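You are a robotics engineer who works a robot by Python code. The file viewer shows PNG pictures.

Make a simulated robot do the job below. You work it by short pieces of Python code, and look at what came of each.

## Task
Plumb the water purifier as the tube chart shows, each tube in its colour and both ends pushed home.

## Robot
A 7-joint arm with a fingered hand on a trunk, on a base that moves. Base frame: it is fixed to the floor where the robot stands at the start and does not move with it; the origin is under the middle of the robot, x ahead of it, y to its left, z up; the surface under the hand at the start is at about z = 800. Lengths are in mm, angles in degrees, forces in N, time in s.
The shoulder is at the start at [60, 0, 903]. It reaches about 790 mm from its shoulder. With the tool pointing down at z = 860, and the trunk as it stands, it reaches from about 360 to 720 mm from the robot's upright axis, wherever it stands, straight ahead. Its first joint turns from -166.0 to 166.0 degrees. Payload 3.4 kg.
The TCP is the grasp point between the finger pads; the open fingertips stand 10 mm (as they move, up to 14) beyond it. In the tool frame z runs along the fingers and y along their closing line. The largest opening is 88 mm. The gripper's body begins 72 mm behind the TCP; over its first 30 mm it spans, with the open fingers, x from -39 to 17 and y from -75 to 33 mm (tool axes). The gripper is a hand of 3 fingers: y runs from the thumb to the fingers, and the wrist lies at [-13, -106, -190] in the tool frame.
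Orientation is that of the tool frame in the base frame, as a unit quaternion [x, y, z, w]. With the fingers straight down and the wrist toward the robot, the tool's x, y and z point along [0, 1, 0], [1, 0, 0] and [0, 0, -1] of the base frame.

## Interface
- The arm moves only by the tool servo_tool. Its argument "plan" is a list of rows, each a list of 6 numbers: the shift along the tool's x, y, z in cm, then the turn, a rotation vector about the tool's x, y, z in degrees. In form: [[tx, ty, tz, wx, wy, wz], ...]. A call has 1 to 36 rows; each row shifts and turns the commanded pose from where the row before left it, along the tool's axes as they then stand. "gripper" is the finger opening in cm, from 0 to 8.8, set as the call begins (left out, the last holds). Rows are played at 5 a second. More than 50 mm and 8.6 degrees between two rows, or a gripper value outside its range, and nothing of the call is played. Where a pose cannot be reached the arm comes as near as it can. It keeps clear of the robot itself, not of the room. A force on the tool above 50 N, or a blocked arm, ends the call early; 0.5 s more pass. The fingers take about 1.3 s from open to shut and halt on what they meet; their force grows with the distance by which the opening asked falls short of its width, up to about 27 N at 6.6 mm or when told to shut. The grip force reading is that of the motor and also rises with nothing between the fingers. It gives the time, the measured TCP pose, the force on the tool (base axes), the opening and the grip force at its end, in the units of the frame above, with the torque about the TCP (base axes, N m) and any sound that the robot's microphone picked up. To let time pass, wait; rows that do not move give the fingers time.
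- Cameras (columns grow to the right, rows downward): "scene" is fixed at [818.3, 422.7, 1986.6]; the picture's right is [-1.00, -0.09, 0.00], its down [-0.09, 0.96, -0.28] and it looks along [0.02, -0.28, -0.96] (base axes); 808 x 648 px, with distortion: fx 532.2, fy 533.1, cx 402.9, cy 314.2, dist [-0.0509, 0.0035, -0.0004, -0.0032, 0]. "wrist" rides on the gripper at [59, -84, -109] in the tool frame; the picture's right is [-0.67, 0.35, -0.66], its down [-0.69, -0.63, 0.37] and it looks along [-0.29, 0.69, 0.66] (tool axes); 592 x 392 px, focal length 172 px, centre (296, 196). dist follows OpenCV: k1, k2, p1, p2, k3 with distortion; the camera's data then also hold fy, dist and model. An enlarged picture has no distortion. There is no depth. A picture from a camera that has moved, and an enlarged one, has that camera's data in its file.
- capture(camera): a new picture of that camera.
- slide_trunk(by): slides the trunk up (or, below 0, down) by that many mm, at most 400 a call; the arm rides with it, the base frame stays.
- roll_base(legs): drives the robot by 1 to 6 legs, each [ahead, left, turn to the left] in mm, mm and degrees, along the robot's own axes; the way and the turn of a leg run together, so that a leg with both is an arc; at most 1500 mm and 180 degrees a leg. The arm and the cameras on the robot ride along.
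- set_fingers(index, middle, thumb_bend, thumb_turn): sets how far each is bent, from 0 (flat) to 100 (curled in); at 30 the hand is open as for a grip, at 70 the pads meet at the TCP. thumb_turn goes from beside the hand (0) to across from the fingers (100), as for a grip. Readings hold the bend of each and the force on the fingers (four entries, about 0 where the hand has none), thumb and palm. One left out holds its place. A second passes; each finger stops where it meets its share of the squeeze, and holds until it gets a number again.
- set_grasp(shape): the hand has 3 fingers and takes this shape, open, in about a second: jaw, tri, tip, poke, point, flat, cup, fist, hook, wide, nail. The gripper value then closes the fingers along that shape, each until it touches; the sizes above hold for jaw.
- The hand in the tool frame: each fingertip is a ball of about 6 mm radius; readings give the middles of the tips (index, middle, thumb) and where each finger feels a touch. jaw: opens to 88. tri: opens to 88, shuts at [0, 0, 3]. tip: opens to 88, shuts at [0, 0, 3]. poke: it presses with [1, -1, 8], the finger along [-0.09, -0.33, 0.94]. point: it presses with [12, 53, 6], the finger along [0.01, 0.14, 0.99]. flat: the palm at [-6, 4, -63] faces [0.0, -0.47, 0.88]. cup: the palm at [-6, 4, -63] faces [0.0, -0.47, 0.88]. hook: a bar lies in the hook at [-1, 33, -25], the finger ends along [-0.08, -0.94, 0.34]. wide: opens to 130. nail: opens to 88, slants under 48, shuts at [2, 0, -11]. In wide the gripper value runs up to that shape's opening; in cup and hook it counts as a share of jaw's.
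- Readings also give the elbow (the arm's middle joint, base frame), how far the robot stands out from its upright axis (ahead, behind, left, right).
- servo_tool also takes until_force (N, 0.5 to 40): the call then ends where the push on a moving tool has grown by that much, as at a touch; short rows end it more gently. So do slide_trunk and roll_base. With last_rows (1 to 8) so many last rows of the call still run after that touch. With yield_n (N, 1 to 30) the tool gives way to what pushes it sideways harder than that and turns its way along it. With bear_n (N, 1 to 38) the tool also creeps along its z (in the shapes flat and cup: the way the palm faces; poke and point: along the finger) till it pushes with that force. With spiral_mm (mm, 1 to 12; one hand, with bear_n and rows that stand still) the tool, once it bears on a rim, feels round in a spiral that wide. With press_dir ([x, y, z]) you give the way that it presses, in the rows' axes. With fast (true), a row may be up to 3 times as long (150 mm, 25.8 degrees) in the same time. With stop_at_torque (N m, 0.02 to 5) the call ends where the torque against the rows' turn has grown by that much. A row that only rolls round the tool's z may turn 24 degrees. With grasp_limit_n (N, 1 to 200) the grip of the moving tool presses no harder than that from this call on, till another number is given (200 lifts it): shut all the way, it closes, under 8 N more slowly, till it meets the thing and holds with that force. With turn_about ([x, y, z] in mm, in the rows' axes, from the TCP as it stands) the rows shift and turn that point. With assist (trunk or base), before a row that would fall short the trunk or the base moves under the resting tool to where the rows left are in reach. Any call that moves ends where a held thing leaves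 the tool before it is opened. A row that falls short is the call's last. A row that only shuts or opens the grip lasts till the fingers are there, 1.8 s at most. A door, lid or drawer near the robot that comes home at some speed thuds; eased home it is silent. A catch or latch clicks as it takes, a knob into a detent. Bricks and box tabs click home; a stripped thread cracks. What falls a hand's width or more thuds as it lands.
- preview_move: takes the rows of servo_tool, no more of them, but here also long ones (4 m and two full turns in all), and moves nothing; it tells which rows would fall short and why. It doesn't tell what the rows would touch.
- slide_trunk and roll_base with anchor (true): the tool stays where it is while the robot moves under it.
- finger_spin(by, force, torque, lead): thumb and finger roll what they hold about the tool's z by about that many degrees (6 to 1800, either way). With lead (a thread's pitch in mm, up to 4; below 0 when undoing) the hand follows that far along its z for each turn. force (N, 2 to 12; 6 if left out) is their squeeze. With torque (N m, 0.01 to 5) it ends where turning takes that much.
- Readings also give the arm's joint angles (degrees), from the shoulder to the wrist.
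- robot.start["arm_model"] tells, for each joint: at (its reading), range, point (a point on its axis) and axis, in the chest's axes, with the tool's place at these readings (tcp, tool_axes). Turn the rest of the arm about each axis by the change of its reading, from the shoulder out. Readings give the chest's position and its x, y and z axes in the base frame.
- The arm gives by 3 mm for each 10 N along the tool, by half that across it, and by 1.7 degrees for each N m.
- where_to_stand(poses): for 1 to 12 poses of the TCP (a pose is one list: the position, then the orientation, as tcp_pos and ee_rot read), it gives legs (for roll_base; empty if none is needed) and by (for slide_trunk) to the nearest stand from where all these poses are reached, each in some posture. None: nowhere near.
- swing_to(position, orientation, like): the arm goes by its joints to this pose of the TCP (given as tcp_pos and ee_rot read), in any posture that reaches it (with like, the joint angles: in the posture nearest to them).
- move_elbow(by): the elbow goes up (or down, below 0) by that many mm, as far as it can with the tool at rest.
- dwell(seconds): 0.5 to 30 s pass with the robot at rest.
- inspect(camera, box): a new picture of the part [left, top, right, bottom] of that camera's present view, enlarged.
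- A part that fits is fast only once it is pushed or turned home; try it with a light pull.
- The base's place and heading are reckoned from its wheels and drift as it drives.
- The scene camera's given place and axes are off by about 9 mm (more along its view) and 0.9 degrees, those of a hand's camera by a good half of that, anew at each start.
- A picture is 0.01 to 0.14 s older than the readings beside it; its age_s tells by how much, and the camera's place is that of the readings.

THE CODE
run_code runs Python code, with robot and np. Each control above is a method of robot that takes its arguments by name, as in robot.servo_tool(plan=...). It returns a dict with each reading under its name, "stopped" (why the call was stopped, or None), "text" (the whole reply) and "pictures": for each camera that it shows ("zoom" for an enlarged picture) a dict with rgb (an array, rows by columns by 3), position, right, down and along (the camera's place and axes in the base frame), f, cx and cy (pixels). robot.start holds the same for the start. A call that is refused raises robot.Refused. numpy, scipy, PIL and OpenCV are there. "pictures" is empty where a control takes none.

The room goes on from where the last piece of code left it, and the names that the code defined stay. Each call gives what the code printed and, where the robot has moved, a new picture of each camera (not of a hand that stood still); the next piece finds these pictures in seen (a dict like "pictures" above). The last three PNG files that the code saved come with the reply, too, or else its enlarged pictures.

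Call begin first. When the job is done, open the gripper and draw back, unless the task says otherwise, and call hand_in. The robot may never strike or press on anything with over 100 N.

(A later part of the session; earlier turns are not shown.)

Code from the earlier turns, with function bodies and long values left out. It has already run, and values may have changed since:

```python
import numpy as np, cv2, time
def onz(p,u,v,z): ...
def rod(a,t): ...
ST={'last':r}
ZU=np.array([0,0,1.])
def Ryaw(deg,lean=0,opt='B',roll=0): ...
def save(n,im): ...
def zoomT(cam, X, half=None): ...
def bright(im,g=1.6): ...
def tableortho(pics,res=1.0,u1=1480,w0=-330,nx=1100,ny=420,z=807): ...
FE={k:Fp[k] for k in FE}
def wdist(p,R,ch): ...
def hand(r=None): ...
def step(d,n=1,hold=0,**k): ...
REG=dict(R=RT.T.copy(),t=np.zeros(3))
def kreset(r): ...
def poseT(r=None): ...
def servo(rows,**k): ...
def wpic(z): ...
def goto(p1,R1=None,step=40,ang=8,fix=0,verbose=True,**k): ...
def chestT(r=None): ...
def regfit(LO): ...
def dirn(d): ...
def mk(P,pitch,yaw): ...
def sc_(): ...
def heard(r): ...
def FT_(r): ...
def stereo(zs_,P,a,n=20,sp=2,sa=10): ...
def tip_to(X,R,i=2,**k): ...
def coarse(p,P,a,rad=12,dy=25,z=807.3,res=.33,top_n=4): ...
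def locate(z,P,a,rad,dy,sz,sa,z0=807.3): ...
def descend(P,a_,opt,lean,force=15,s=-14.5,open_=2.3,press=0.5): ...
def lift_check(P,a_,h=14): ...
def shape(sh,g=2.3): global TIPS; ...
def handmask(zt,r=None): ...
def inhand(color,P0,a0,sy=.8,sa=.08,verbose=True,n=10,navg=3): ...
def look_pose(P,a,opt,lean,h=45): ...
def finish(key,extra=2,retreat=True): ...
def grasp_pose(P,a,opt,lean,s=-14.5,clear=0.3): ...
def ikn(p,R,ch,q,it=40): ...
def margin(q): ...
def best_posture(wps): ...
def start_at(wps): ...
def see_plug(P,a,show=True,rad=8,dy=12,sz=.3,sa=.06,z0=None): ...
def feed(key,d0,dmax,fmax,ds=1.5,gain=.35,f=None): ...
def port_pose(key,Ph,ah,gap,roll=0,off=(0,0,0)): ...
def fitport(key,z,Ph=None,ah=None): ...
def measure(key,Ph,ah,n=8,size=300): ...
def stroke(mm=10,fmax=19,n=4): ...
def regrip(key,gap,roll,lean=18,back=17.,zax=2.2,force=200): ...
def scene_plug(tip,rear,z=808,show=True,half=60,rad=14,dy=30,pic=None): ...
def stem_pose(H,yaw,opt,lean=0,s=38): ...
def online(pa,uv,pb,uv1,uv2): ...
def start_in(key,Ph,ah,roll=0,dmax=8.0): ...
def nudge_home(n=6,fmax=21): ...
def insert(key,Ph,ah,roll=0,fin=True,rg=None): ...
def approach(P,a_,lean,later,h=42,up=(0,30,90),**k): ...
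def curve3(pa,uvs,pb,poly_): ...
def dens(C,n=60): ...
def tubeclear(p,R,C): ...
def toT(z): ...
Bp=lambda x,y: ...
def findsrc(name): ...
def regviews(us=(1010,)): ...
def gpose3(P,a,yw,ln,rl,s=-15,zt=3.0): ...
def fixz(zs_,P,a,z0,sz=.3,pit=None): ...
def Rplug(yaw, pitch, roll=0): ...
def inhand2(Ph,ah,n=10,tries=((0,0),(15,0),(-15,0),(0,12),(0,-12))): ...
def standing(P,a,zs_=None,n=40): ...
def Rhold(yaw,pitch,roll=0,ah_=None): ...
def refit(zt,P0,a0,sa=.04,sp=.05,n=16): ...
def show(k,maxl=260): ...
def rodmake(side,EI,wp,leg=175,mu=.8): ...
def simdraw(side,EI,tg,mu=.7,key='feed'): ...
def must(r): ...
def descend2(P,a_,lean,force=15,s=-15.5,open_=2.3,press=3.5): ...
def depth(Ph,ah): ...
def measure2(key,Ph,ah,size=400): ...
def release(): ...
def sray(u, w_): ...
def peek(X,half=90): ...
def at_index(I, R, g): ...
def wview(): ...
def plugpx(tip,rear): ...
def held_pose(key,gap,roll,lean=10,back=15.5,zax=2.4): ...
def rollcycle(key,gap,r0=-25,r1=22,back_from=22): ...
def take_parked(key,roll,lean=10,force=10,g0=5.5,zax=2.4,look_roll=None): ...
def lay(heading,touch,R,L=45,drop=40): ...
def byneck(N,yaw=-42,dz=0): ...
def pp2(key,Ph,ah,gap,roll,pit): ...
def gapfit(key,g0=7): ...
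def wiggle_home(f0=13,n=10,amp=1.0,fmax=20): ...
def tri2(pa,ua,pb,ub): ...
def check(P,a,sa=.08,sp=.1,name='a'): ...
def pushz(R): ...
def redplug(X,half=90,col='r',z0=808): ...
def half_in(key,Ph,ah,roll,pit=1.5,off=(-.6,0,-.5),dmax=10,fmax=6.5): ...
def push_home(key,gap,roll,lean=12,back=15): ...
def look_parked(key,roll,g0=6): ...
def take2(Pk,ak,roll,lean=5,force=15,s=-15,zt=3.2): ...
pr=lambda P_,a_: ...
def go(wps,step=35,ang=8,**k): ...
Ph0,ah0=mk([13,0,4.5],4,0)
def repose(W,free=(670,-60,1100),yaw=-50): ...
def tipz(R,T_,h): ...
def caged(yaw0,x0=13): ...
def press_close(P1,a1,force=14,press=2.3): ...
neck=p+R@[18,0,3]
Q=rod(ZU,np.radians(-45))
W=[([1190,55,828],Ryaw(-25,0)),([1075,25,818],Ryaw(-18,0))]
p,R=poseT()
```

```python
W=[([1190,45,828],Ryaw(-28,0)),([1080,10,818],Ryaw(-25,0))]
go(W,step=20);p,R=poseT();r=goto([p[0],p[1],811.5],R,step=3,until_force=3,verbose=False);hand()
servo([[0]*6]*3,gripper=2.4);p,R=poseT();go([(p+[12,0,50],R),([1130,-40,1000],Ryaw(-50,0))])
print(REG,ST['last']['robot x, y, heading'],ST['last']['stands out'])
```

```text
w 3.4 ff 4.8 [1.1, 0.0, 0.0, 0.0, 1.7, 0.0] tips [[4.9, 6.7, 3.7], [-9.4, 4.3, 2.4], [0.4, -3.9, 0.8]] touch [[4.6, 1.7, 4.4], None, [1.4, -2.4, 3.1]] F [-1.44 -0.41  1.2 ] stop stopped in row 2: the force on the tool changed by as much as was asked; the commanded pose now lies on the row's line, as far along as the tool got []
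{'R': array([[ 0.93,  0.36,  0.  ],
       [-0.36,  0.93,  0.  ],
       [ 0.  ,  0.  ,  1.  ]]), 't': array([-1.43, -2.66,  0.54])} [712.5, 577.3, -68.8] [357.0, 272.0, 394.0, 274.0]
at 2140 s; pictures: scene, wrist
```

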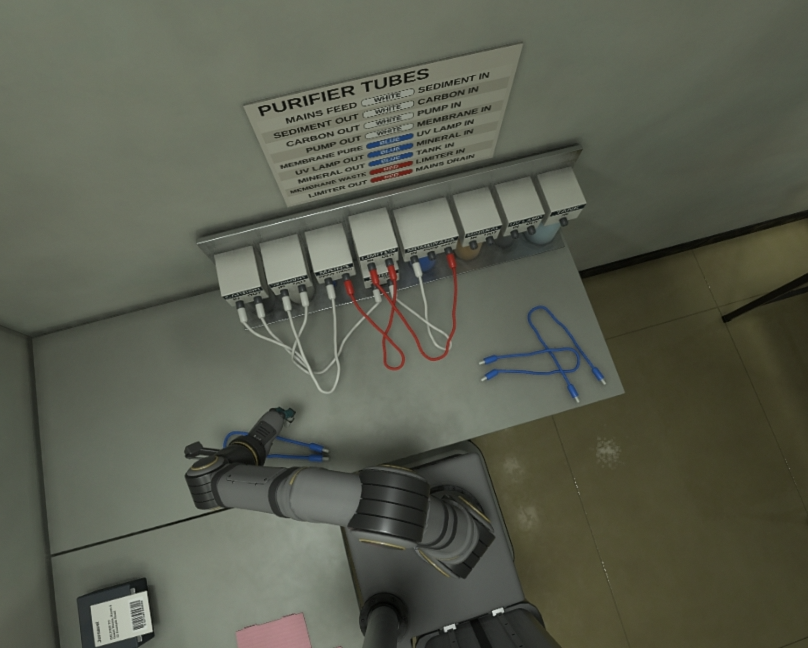

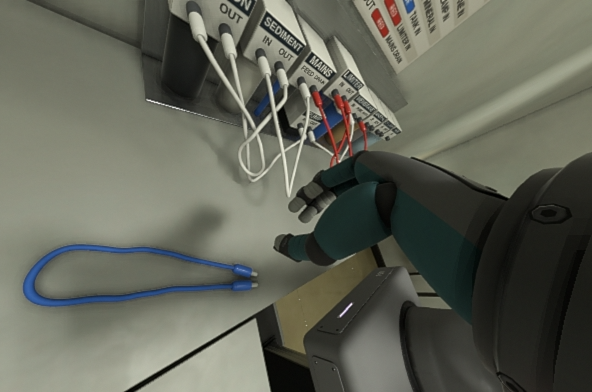

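```python
go([([950,-90,1100],Ryaw(-80,0)),([700,-70,1100],Ryaw(-60,0))])
W=[([560,40,1000],Ryaw(-20,0)),([480,190,880],Ryaw(0,0))]
ok=repose(W)
if ok:go(W)
cw=wpic(robot.capture(camera='wrist')['pictures']['wrist']);save('a',cv2.resize(bright(cw['rgb'],1.7),None,fx=1.6,fy=1.6))
```

```text
posture [ 76. -29.  32. 132.  21.  37.  -4.] margin 35 err 0.0 end [  89.   38.  -15.  103.   54.   62. -137.]
swing [ 669.6   -60.19 1100.74] None [79.0, -29.3, 34.3, 131.6, 23.3, 37.3, -5.6] elb [ 976.  221. 1346.]
every row is in reach
at 2151 s; pictures: scene, wrist, a.png
```

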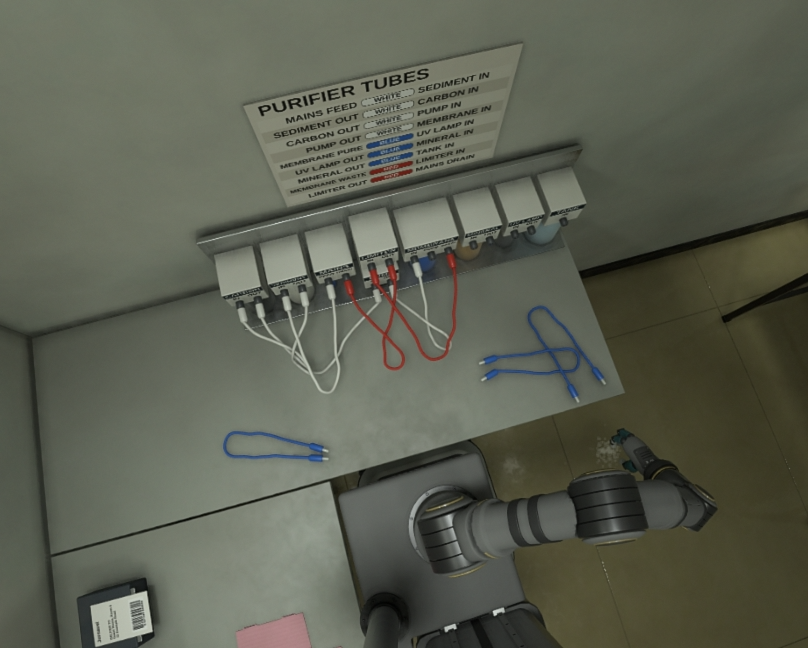

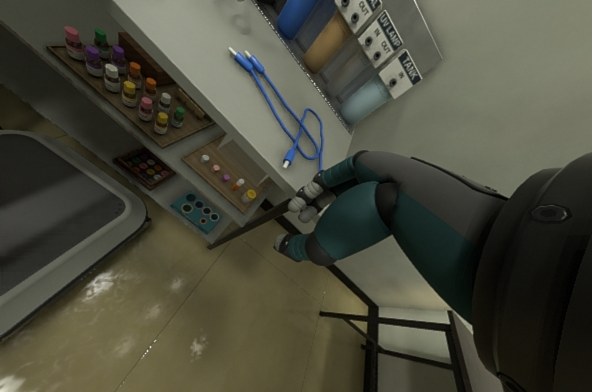

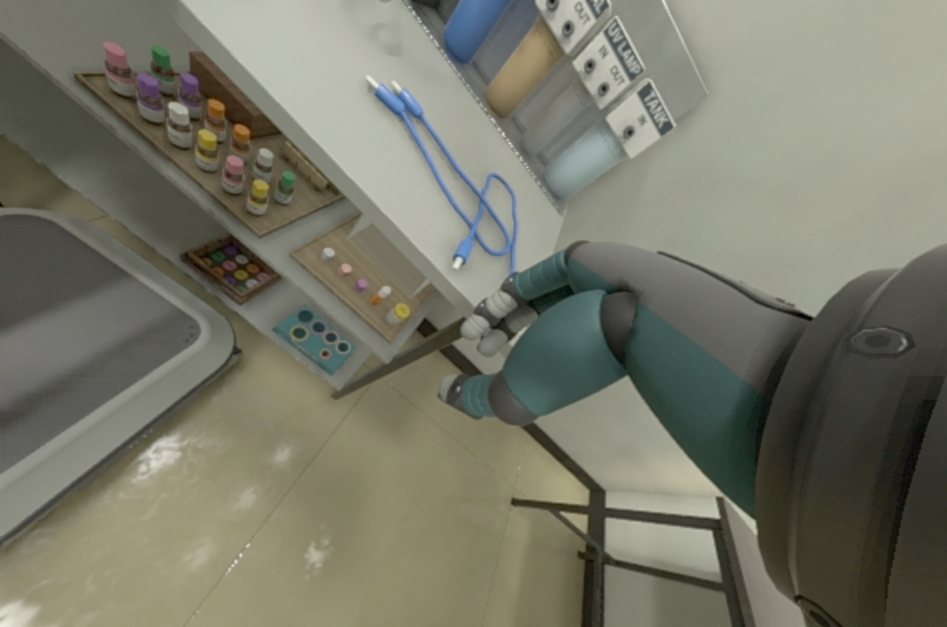

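```python
print('leg foot',onz(cw,210,246,0))
for h in (20,60,100,150,200):print(h,'base corner',onz(cw,149,220,h),'base side',onz(cw,5,335,h),'base front',onz(cw,60,148,h),'low shelf corner',onz(cw,212,243,h),onz(cw,110,165,h))
print(chestT())
save('a',bright(robot.inspect(camera='wrist',box=[60,130,290,282])['pictures']['zoom']['rgb'],2))
```

```text
leg foot [401.75 -28.11   0.  ]
20 base corner [680.91  39.46  20.  ] base side [674.09 460.3   20.  ] base front [1080.82   12.45   20.  ] low shelf corner [406.39 -39.17  20.  ] [951.29 -46.43  20.  ]
60 base corner [674.77  49.23  60.  ] base side [668.23 452.53  60.  ] base front [1058.01   23.34   60.  ] low shelf corner [411.69 -26.12  60.  ] [933.88 -33.08  60.  ]
100 base corner [668.63  59.01 100.  ] base side [662.38 444.77 100.  ] base front [1035.21   34.24  100.  ] low shelf corner [416.99 -13.07 100.  ] [916.48 -19.73 100.  ]
150 base corner [660.96  71.22 150.  ] base side [655.06 435.06 150.  ] base front [1006.7    47.87  150.  ] low shelf corner [423.62   3.25 150.  ] [894.72  -3.04 150.  ]
200 base corner [653.28  83.44 200.  ] base side [647.74 425.35 200.  ] base front [978.19  61.49 200.  ] low shelf corner [430.25  19.56 200.  ] [872.96  13.66 200.  ]
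(array([ 868.45,  279.08, 1102.44]), array([[ 0.,  1., -0.],
       [-1.,  0.,  0.],
       [ 0.,  0.,  1.]]))
at 2151 s; pictures: a.png
```

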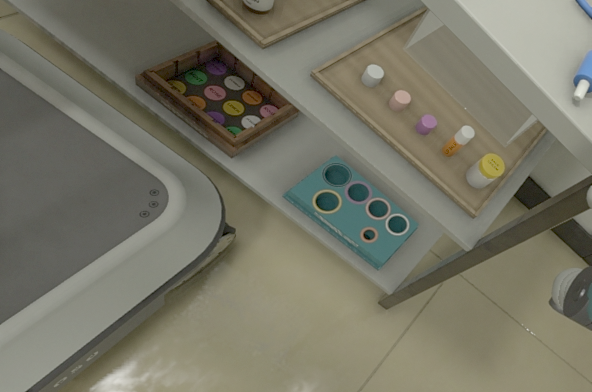

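```python
go([([540,80,1000],Ryaw(-10,0)),([610,-90,1010],Ryaw(-10,0))])
print({k:v.round() for k,v in FE.items()})
LO0=regviews((600,));print(len(LO0));T0=regfit(LO0)
```

```text
{'carbon_in': array([1159., -324.,  989.]), 'carbon_out': array([1119., -323.,  989.]), 'sed_in': array([1062., -322.,  989.]), 'sed_out': array([1024., -321.,  989.]), 'feed': array([ 968., -321.,  989.]), 'drain': array([ 925., -320.,  991.]), 'lim_in': array([ 873., -319., 1011.]), 'lim_out': array([ 835., -319., 1011.]), 'pump_in': array([ 873., -319.,  893.]), 'pump_out': array([ 835., -319.,  894.]), 'mem_in': array([ 787., -318.,  989.]), 'pure': array([ 741., -317.,  990.]), 'waste': array([ 703., -316.,  990.]), 'min_in': array([ 648., -316.,  991.]), 'min_out': array([ 622., -315.,  990.]), 'uv_in': array([ 554., -314.,  990.]), 'uv_out': array([ 515., -314.,  990.]), 'tank': array([ 439., -312.,  991.])}
waste 0.97 [-1.66  0.    1.2 ] | min_in 0.98 [-1.45  0.    1.25] | min_out 0.96 [-1.26  0.    1.29] | uv_in 0.98 [-1.04  0.    1.42] | 
4
reg [ 1.52  1.78 -0.77 -0.05] rms 0.12373200664435488
at 2156 s; pictures: scene, wrist, 3087_zoom.png
```

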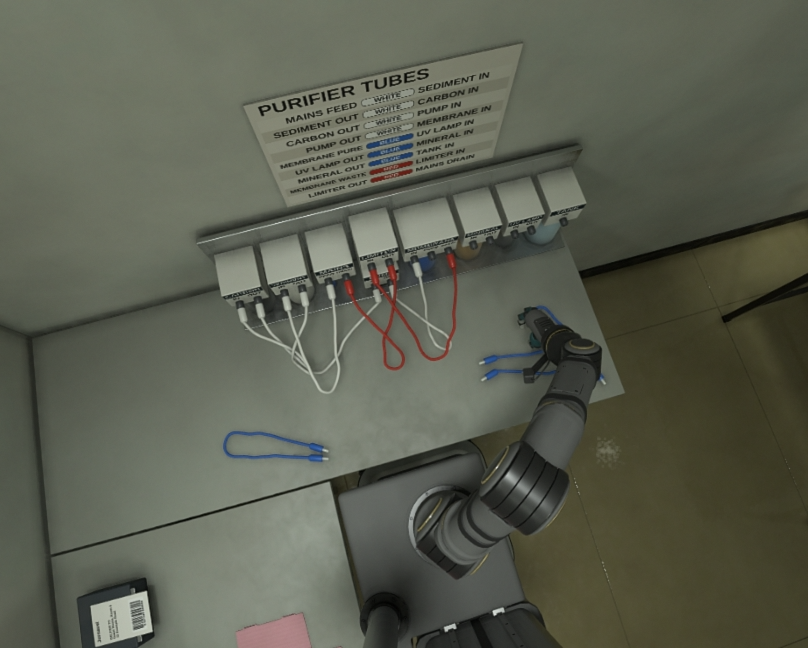

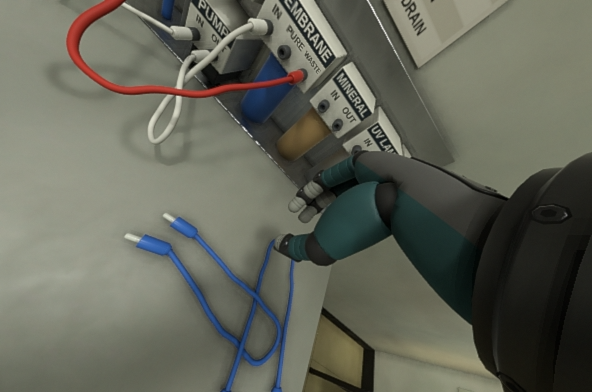

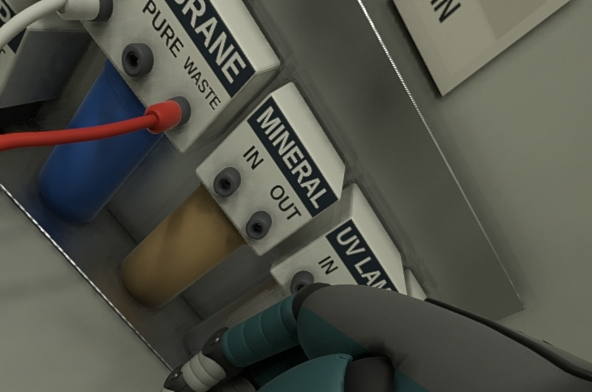

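```python
go([([640,-80,1000],Ryaw(0,0))])
r=robot.roll_base(legs=[[-3,-80,0]]);print(r['stopped'],r['robot x, y, heading'],heard(r));kreset(r)
LO=regviews((600,500));print(len(LO))
if len(LO)>=4:
    Rr,tr=regfit(LO);REG['t']=Rr@REG['t']+tr;REG['R']=Rr@REG['R'];kreset(ST['last'])
    LO=regviews((560,));regfit(LO);print(chestT()[0])
```

```text
None [637.4, 551.2, -68.7] []
waste 0.97 [-1.84  0.    0.05] | min_in 0.98 [-1.64  0.    0.17] | min_out 0.97 [-1.47  0.    0.24] | uv_in 0.98 [-1.31  0.    0.45] | 
min_out 0.87 [-0.68  0.    0.59] | uv_in 0.99 [-0.69  0.    0.83] | uv_out 0.98 [-0.59  0.    0.9 ] | tank 0.87 [-0.33  0.    1.08] | 
8
reg [ 1.37 -1.37 -0.35 -0.53] rms 0.41940141671014064
min_in 0.97 [0.7  0.   0.46] | min_out 0.96 [0.91 0.   0.39] | uv_in 0.98 [0.92 0.   0.19] | uv_out 0.97 [0.92 0.   0.03] | 
reg [-0.89  1.01 -0.12  0.13] rms 0.1218129059884377
[ 797.69  279.05 1102.49]
at 2164 s; pictures: scene, wrist, 3095_zoom.png, 3099_zoom.png, 3103_zoom.png
```

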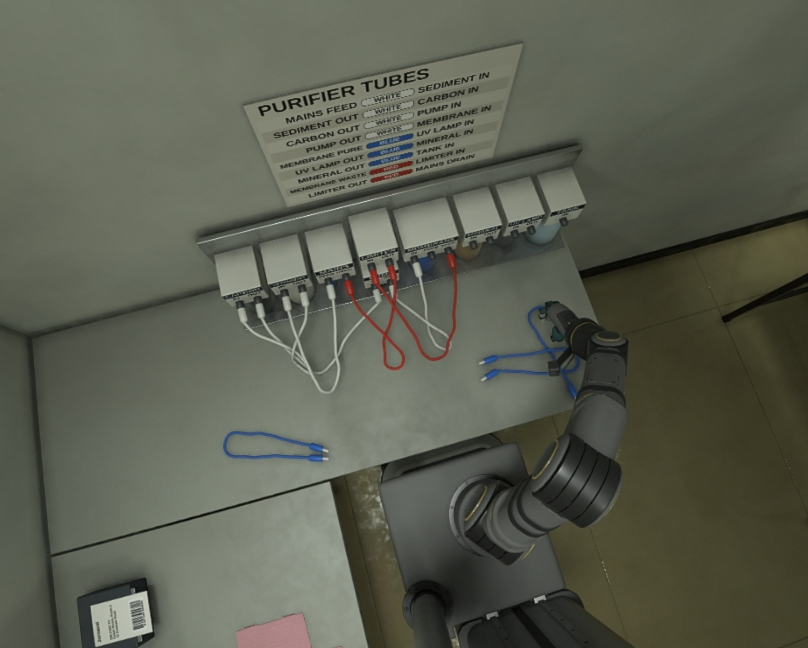

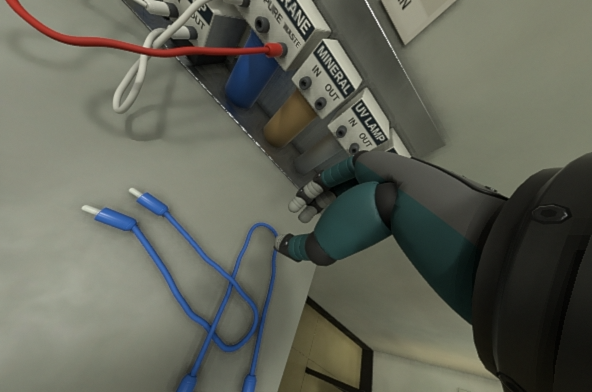

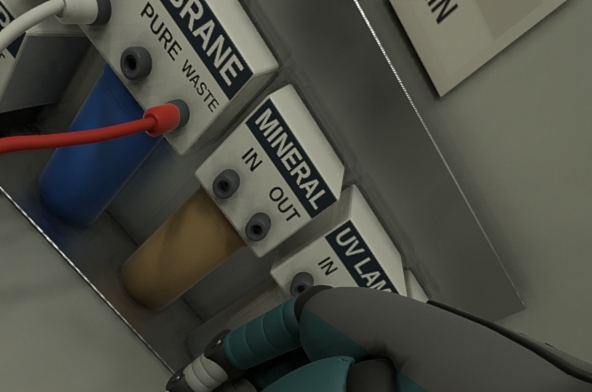

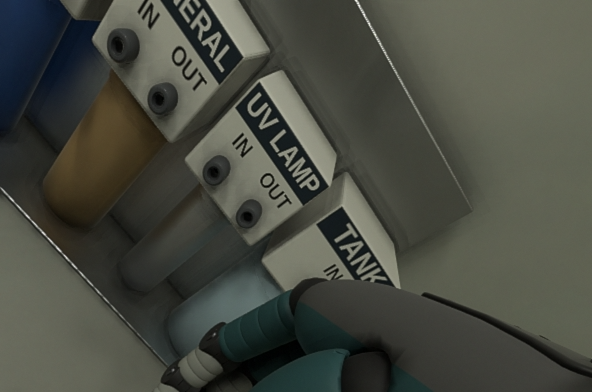

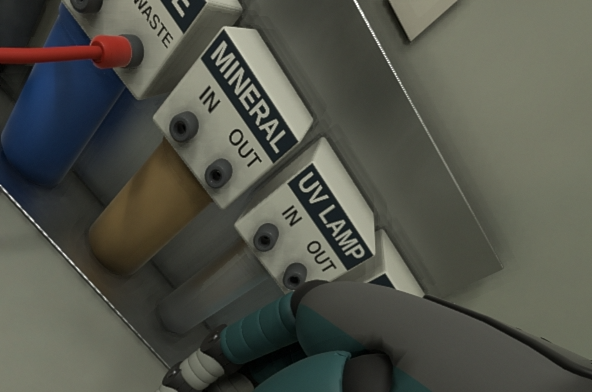

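```python
go([([620,-70,1060],Ryaw(-40,0)),([720,-90,1080],Ryaw(-85,0))])
ZS=zoomT('scene',np.array([550,-60,807.]),90);save('a',tableortho([ZS],res=.4,u1=720,nx=350,w0=-220,ny=320))
```

```text
at 2166 s; pictures: scene, wrist, a.png
```

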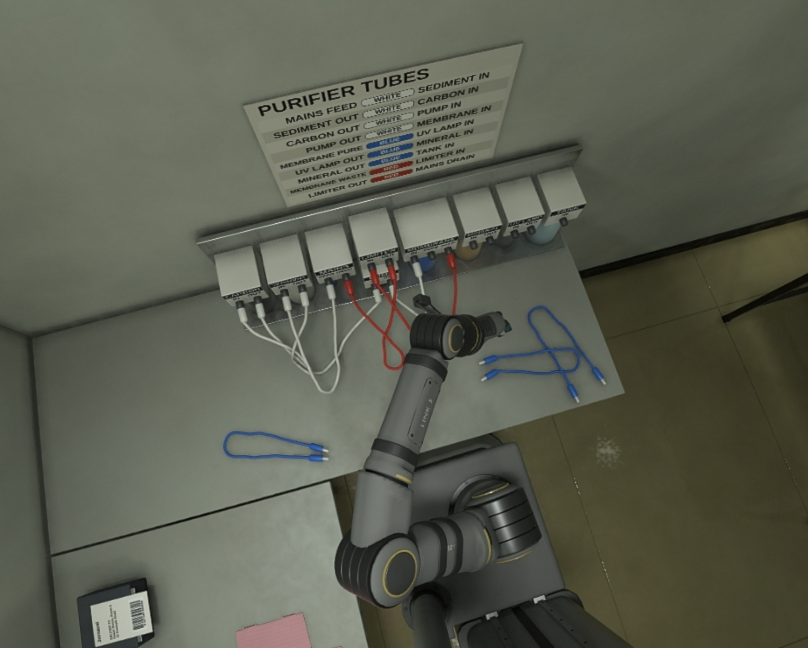

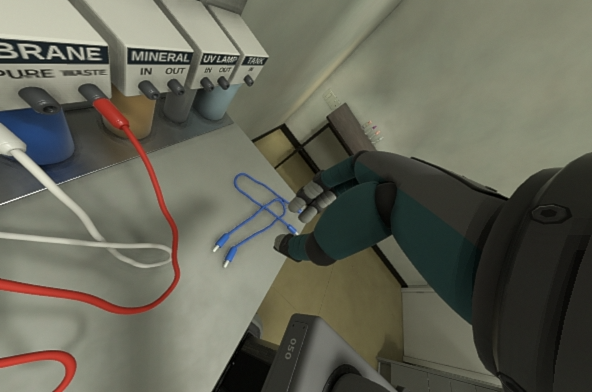

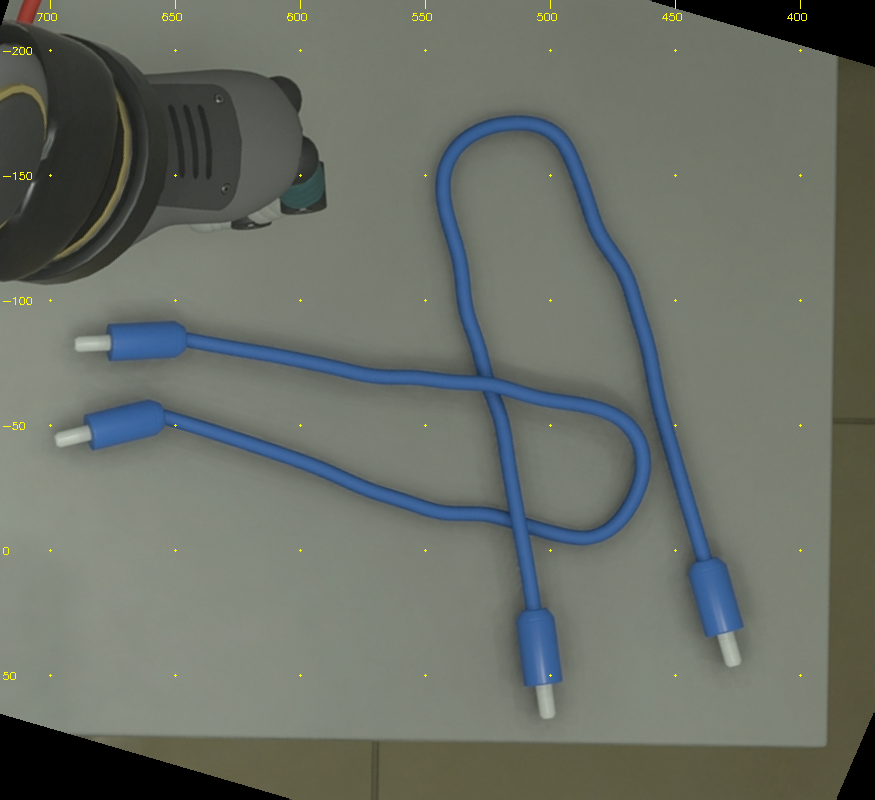

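```python
P3,a3=np.array([503,53,808.]),dirn(96)
g=grasp_pose(P3,a3,'A',0,-14);lpA=(g[0]+[5,45,70],g[1])
W=[(lpA[0]+[40,-60,120],g[1]),lpA,g,(g[0]+[0,-92,12],g[1])];print([round(wdist(*w,chestT())) for w in W])
ok=repose(W,yaw=-80);go(W[:2],gripper=2.4);must(goto(*lpA,verbose=False))
P3,a3,z=see_plug(P3,a3,rad=8,dy=10)
```

```text
[238, 215, 265, 324]
posture [-14. -23. -16. 131. 134. -67. -84.] margin 30 err 45.2 end [  3.  42. -34. 126.  67. -11. -10.]
Traceback (most recent call last):
  File "code327", line 5, in <module>
    ok=repose(W,yaw=-80);go(W[:2],gripper=2.4);must(goto(*lpA,verbose=False))
  File "code302", line 7, in repose
    return start_at([(fr,Ryaw(yaw,3))]+W)
  File "code73", line 28, in start_at
    wps=[(np.array(p,float),R) for p,R in wps];q=best_posture(wps);swing(*wps[0],q);t=prevs(wps[1:]);print(t);return t.startswith('every')
                                                                   ~~~~~^^^^^^^^^^^
  File "code36", line 4, in swing
    r=robot.swing_to(position=[float(x) for x in pb],orientation=[float(x) for x in qb],**k);kreset(r)
Refused: it found no way there; nothing moved
at 2168 s; pictures: scene, wrist
```

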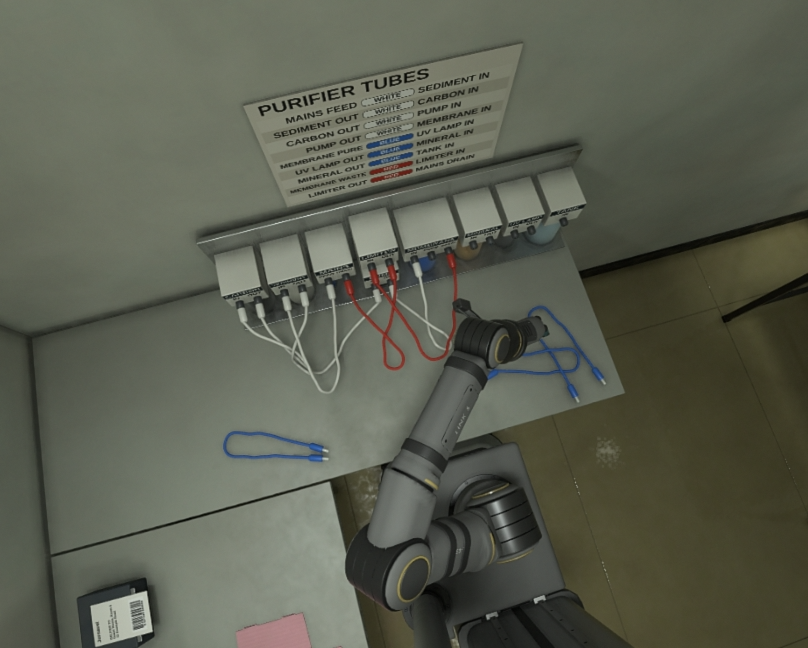

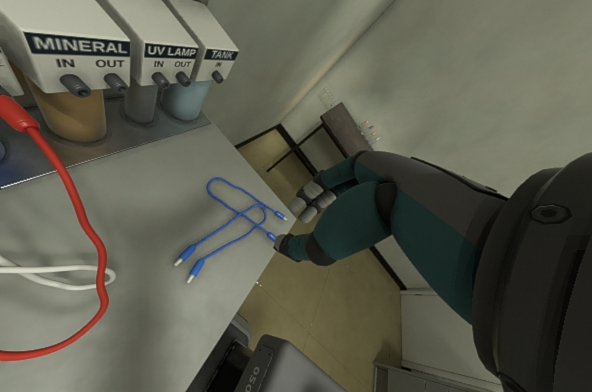

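```python
g=grasp_pose(P3,a3,'B',2,-14);lp=look_pose(P3,a3,'B',2,45)
W=[([560,-60,1030],Ryaw(30,2)),(lp[0]+[0,0,70],lp[1]),lp,g,(g[0]+[0,-92,12],g[1])];print([round(wdist(np.array(w[0],float),w[1],chestT())) for w in W])
ok=repose(W,free=(620,-90,1100),yaw=-20)
if ok:
    go(W[:3],gripper=2.4);must(goto(*lp,verbose=False));P3,a3,z=see_plug(P3,a3,rad=8,dy=10)
```

```text
[383, 463, 467, 464, 510]
plug [504.09  53.86 808.51] yaw 97.6 pitch -4.9 score 0.88/134 moved [1.09 0.86 0.51]
at 2175 s; pictures: scene, wrist, look.png
```

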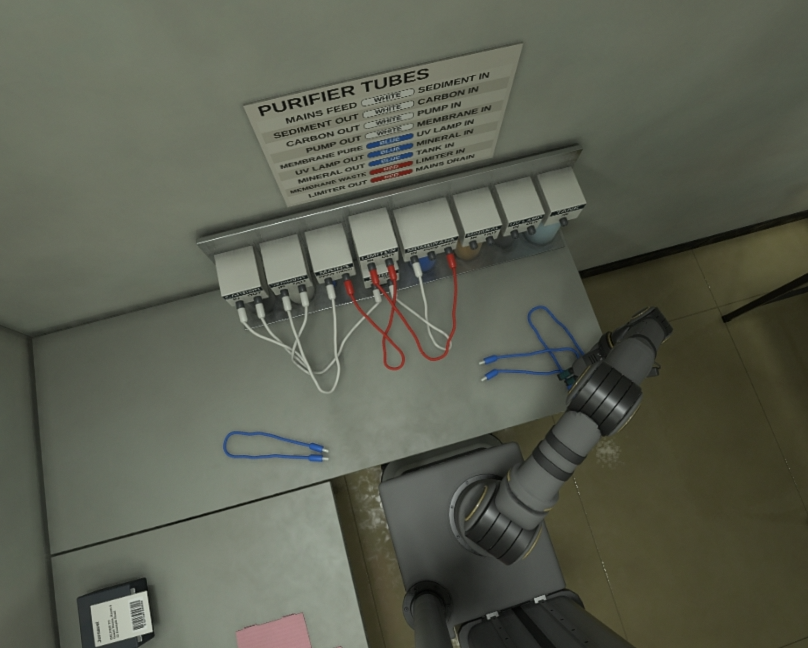

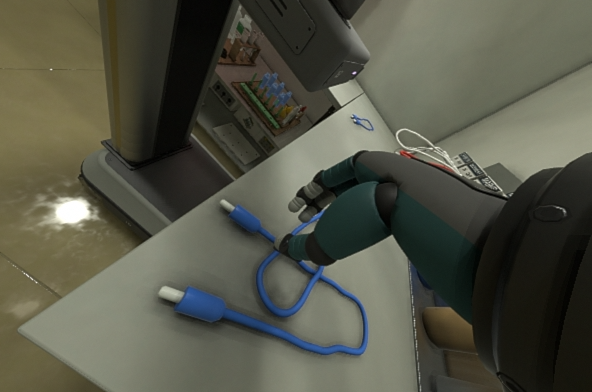

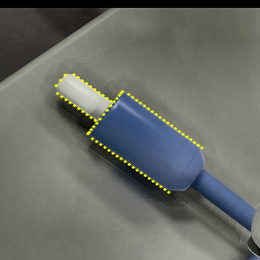

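```python
g=grasp_pose(P3,a3,'B',2,-14)
go([(g[0]+[0,0,22],g[1])]);r=goto(g[0]+[0,0,1.2],g[1],step=5,until_force=3,verbose=False)
servo([[0]*6]*3,gripper=0,grasp_limit_n=11);hand()
p,R=poseT();go([(p+[0,0,9],R),(p+[8,-88,9],R)],step=12);hand()
ZS=zoomT('scene',np.array([530,-70,807.]),80);save('a',tableortho([ZS],res=.45,u1=700,nx=330,w0=-290,ny=370))
```

```text
w 14.2 ff 10.9 [5.5, 2.9, 0.1, 0.0, 8.4, 0.0] tips [[5.3, 10.7, 2.9], [-9.9, 12.5, 2.7], [-0.4, -10.7, 1.8]] touch [[4.8, 7.8, 2.1], [-8.5, 8.4, 1.2], [-0.1, -7.3, 0.7]] F [-0.21  0.83  0.4 ] stop None []
w 13.5 ff 11.4 [5.6, 2.9, 0.0, 0.0, 8.5, 0.0] tips [[5.3, 10.7, 2.9], [-9.9, 12.5, 2.7], [-0.4, -10.7, 1.8]] touch [[4.8, 8.5, 2.1], [-9.9, 7.7, 2.1], [-0.5, -7.4, 1.1]] F [-0.07 -0.19 -0.1 ] stop None []
at 2181 s; pictures: scene, wrist, a.png
```

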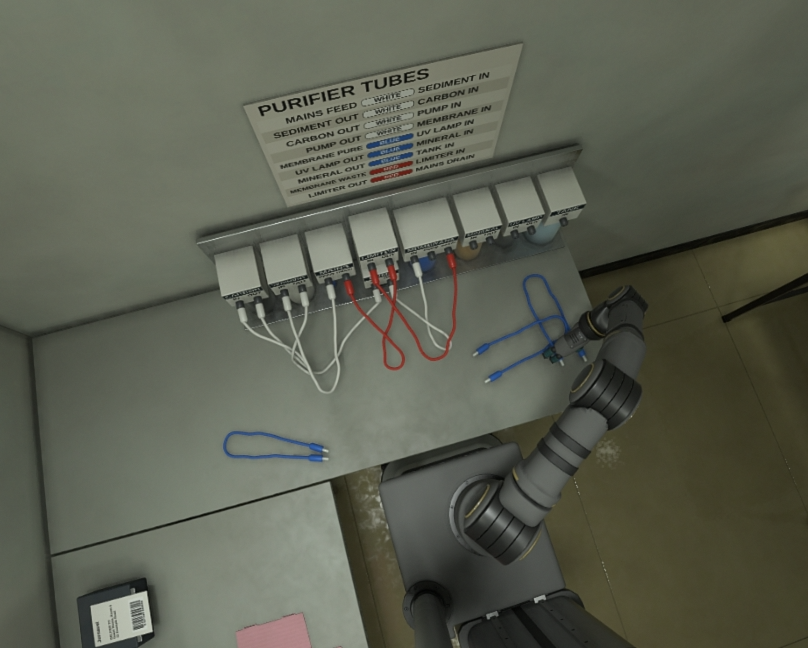

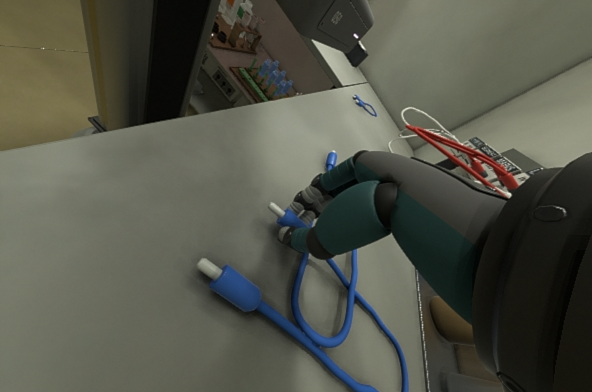

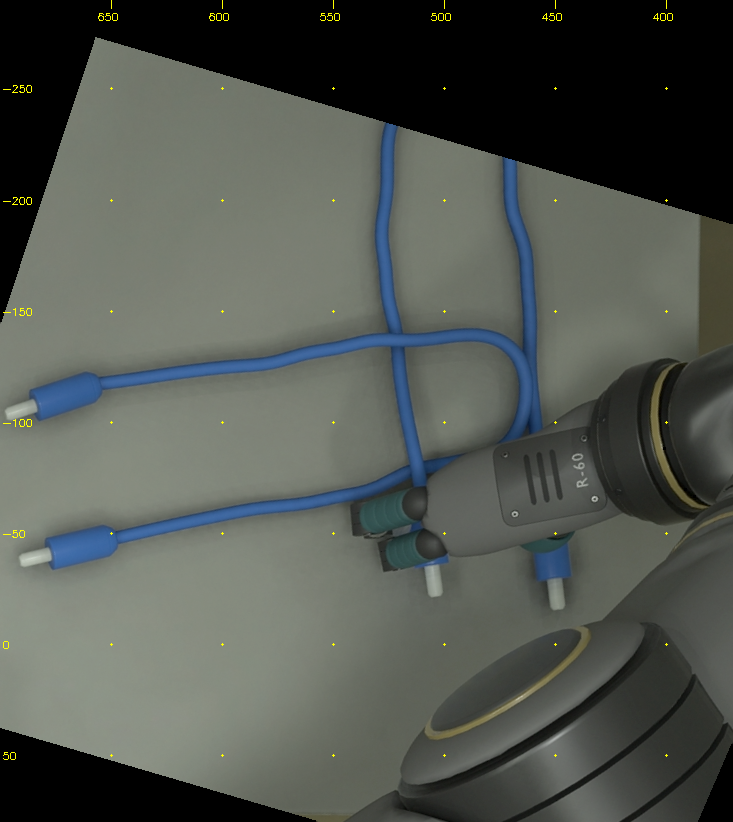

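```python
p,R=poseT();print(p)
W=[([520,-68,822],Ryaw(70,2)),([540,-88,822],Ryaw(38,2)),([556,-102,821],Ryaw(18,2))]
go(W,step=10,ang=6);hand()
ZS=zoomT('scene',np.array([550,-120,807.]),80);save('a',tableortho([ZS],res=.45,u1=720,nx=350,w0=-310,ny=350));save('b',peek(poseT()[0],110))
```

```text
[513.27 -45.59 820.  ]
w 13.6 ff 11.1 [4.7, 3.5, 0.1, 0.1, 8.3, 0.0] tips [[5.3, 10.7, 2.9], [-9.0, 12.8, 3.0], [-0.4, -10.7, 1.8]] touch [[5.7, 7.1, 2.0], [-9.0, 8.0, 2.0], [0.7, -7.0, 1.7]] F [ 0.5  -0.09 -0.6 ] stop None []
at 2188 s; pictures: scene, wrist, a.png, b.png
```

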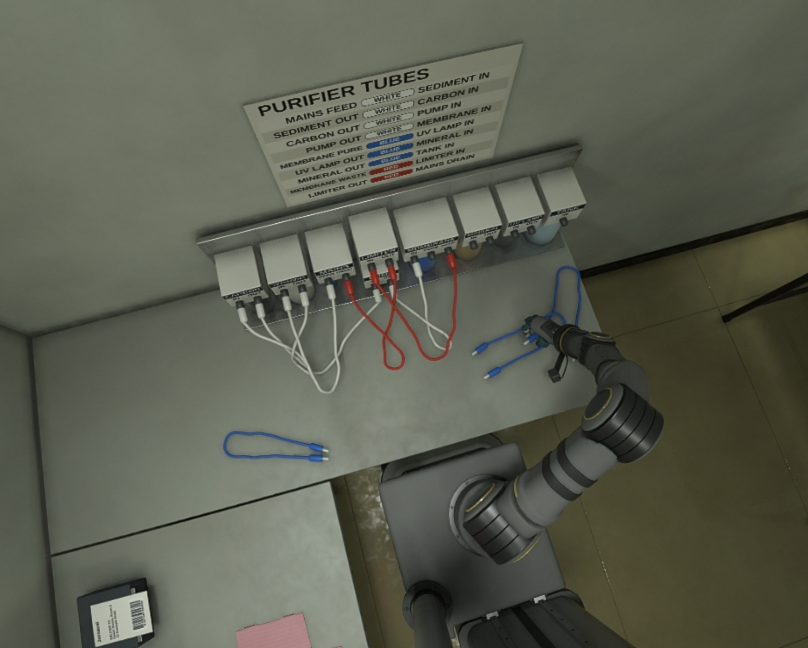

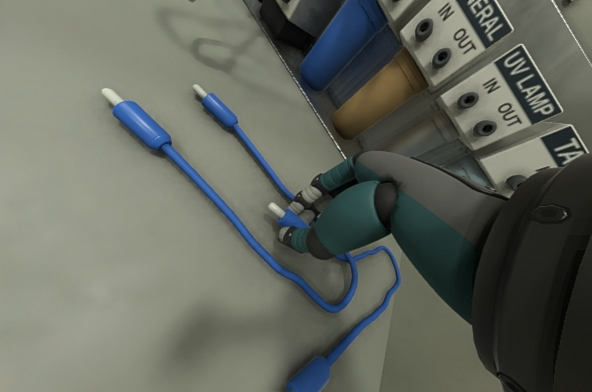

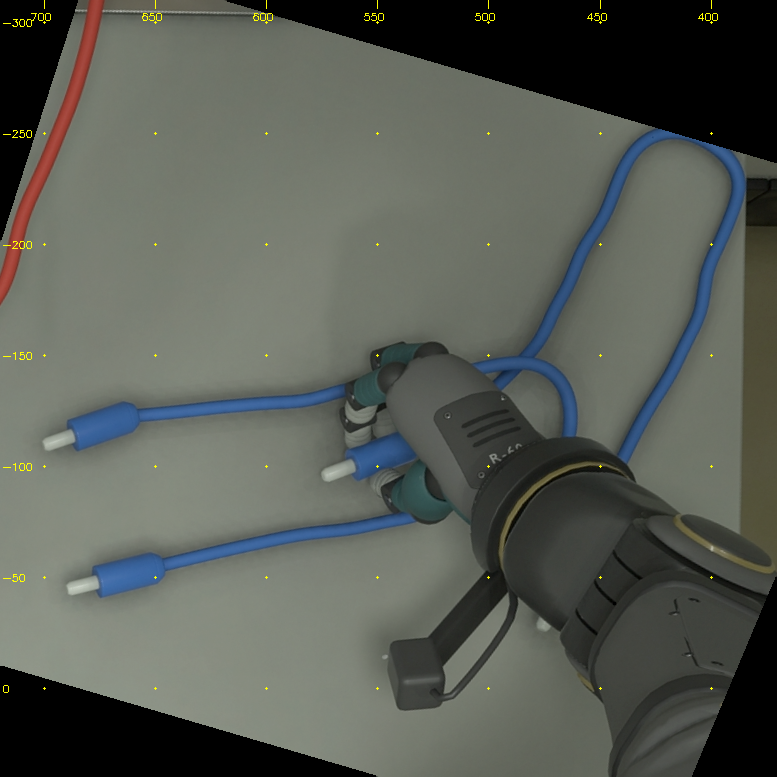

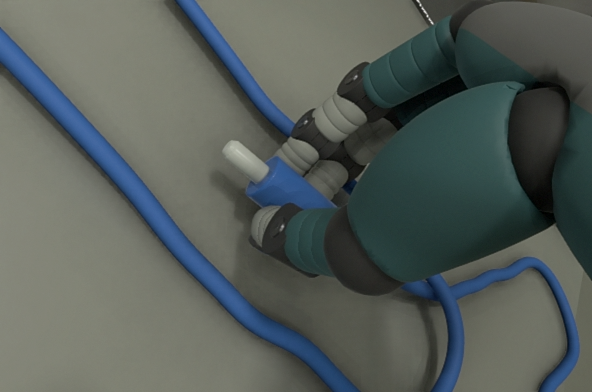

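```python
go([([590,-104,819],Ryaw(28,2))],step=8);r=goto([590,-104,812.5],Ryaw(28,2),step=3,until_force=3,verbose=False);hand()
servo([[0]*6]*2,gripper=2.0);p,R=poseT();go([(p+[0,0,40],R),([640,-90,1050],Ryaw(-30,2)),([730,-100,1080],Ryaw(-80,2))])
ZS=zoomT('scene',np.array([550,-130,807.]),90);save('a',tableortho([ZS],res=.45,u1=730,nx=360,w0=-310,ny=350))
```

```text
w 11.4 ff 11.2 [5.4, 3.4, 0.0, 0.0, 8.6, 0.0] tips [[5.3, 10.7, 2.9], [-10.5, 11.3, 3.2], [1.3, -11.3, 1.6]] touch [[5.5, 7.9, 2.2], [-10.1, 6.5, 2.4], [1.2, -7.9, 1.5]] F [ 0.13  0.59 -0.2 ] stop None []
at 2197 s; pictures: scene, wrist, a.png
```

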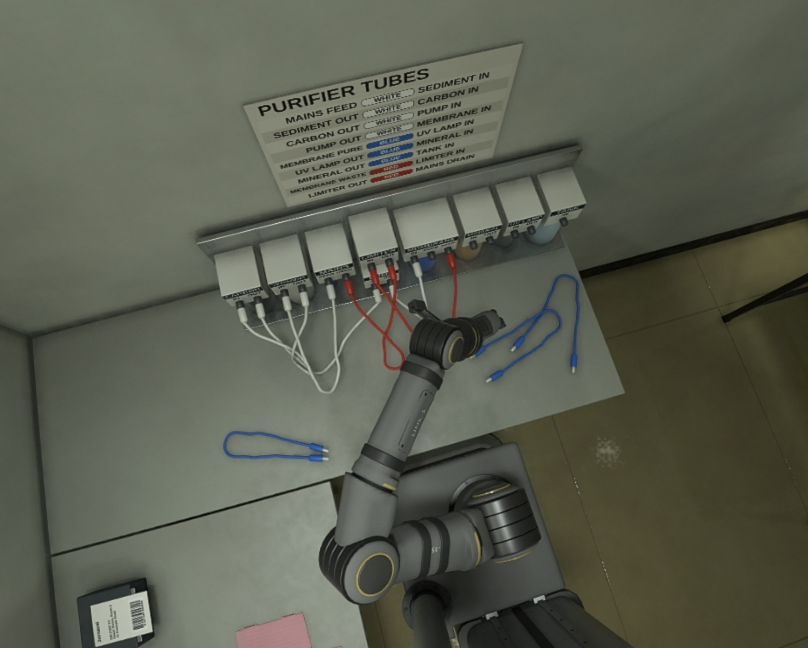

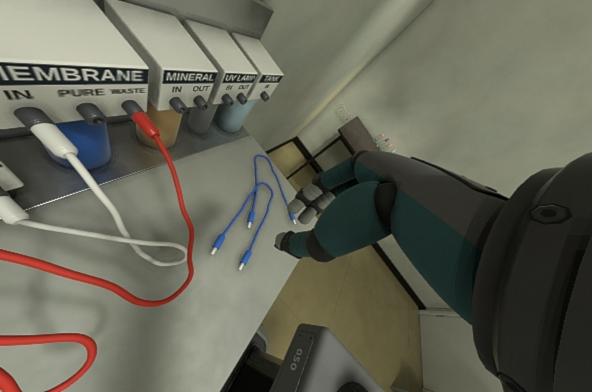

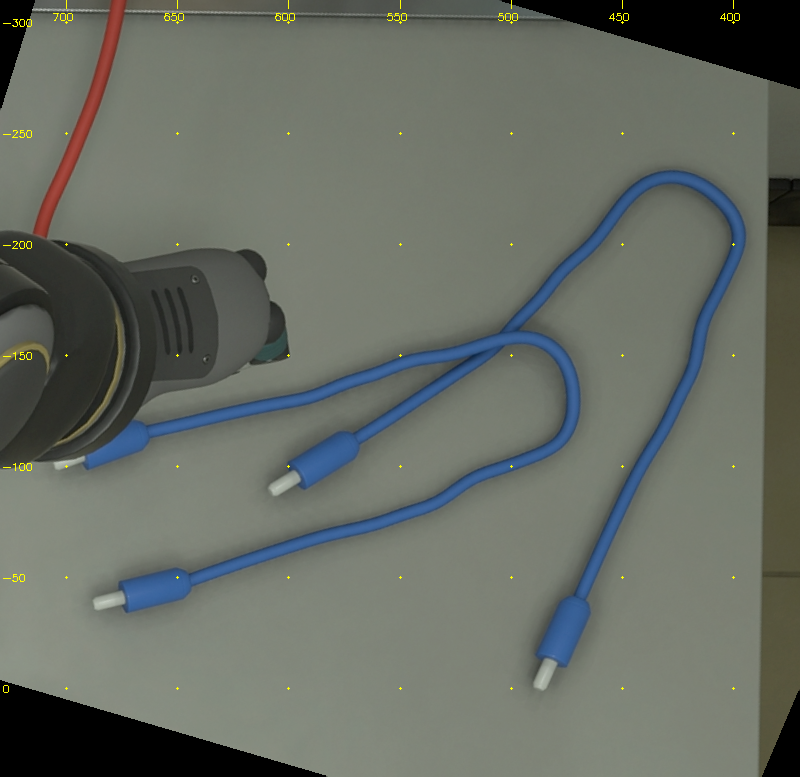

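```python
P2,a2=np.array([690,-104,808.]),dirn(18)
T8=np.array([[704,-270,959],[708,-235,948],[714,-195,928],[728,-145,897],[760,-100,875],[795,-85,872],[815,-110,885],[873,-272,979.]])
g=grasp_pose(P2,a2,'B',5,-15.5);lp=look_pose(P2,a2,'B',5,45)
Wc=[([660,-130,870],Ryaw(0,5)),([625,-190,930],Ryaw(-50,5)),([590,-235,965],Ryaw(-88,5)),port_pose('tank',Ph0,ah0,12,5),port_pose('tank',Ph0,ah0,-10,5)]
W=[([630,-100,1020],Ryaw(0,4)),(lp[0]+[-5,0,50],lp[1]),lp,g]+Wc;print([round(wdist(np.array(w[0],float),w[1],chestT())) for w in W],[tubeclear(np.array(w[0],float),w[1],T8)[0] for w in W])
ok=repose(W,free=(620,-100,1100),yaw=-20)
if ok:
    go(W[:3],gripper=2.4);must(goto(*lp,verbose=False));P2,a2,z=see_plug(P2,a2,rad=8,dy=10)
```

```text
[307, 320, 322, 313, 298, 338, 437, 511, 531] [139.0, 60.7, 51.1, 41.4, 45.4, 65.8, 83.2, 175.8, 173.6]
plug [ 695.72 -106.33  807.81] yaw 18.7 pitch -0.3 score 0.93/134 moved [ 5.72 -2.33 -0.19]
at 2202 s; pictures: scene, wrist, look.png
```

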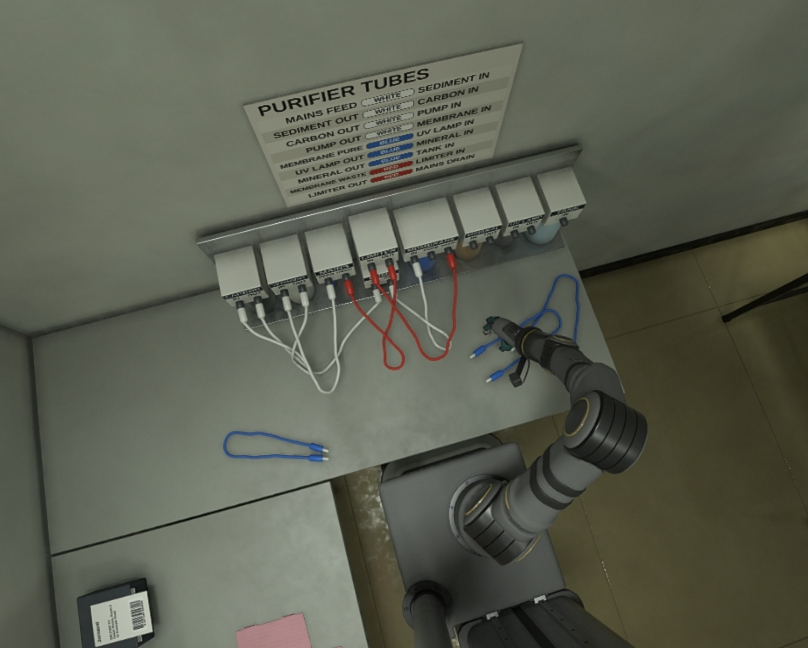

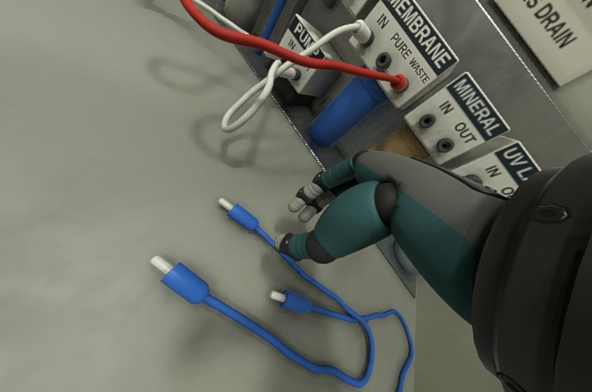

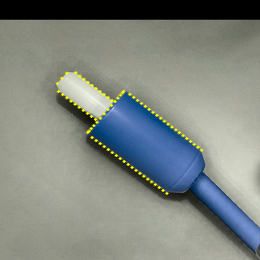

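```python
descend2(P2,a2,5,force=15,s=-15.5,open_=2.4,press=2.5)
p,R=poseT();P0,a0=mk([13.5,-1.5,4.0],5,0);Ph,ah=check(p+R@P0,R@a0)
```

```text
down at [ 0.16  0.31 -1.31] [0.17 1.01 2.6 ] [0.0, 0.1, 0.0, 0.1, 3.6, 0.0] [None, None, [-2.7, -20.6, 9.6]]
w 6.1 ff 14.9 [10.0, 4.6, 0.1, 0.0, 20.2, 0.0] tips [[7.4, 7.9, 4.4], [-9.6, 8.9, 1.7], [-0.1, -14.2, 2.3]] touch [[6.7, 4.7, 4.6], [-10.1, 4.9, 3.0], [0.6, -11.4, 5.4]] F [-0.16  2.32  5.7 ] stop None []
refit P [14.04 -4.66  3.81] pitch 6.2 yaw -3.6 tip [27.73 -5.54  5.31] y0 -3.0 score 0.80
depth [-1.3, -0.5, -0.0] touch dz [0.2, 1.3, 3.1]
at 2208 s; pictures: scene, wrist, a.png
```

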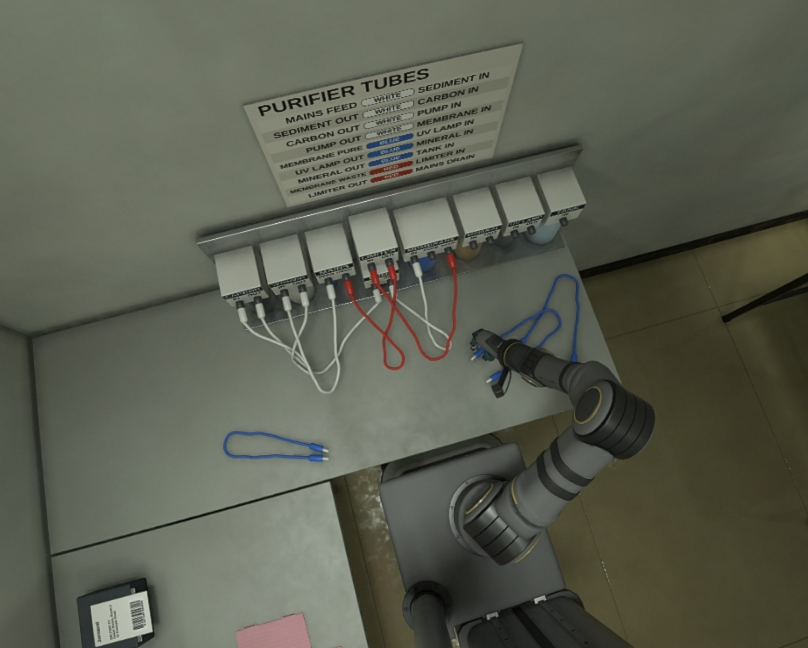

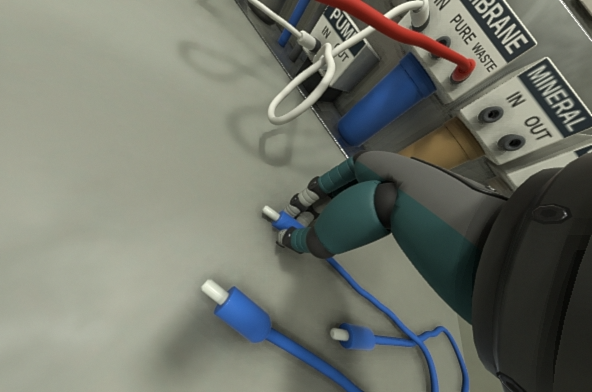

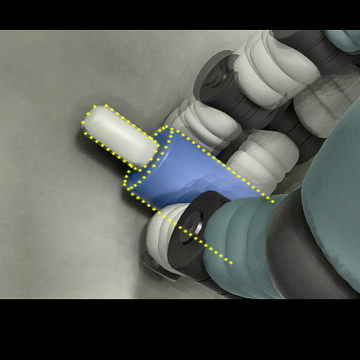

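```python
servo([[0]*6]*2,gripper=2.3);p,R=poseT();must(step(-R[:,1]*1.5+[0,0,1.0],1,2));print(FT_(ST['last']))
servo([[0]*6]*3,gripper=0,grasp_limit_n=15);hand()
p,R=poseT();Ph,ah=check(p+R@P0,R@a0)
```

```text
[ 0.37 -0.36  0.64]
w 7.4 ff 14.5 [10.2, 5.4, 0.0, 0.0, 15.0, 0.0] tips [[5.7, 8.5, 4.3], [-9.5, 8.0, 3.2], [-0.2, -13.9, 1.7]] touch [[5.1, 5.5, 4.1], [-9.2, 5.3, 4.6], [0.0, -9.2, 2.1]] F [-0.57 -1.17  0.5 ] stop None []
refit P [14.12 -3.22  4.55] pitch 5.8 yaw 0.3 tip [27.85 -3.14  5.94] y0 -2.8 score 0.88
depth [-0.6, -1.0, 1.4] touch dz [-0.2, 1.4, 0.4]
at 2213 s; pictures: scene, wrist, a.png
```

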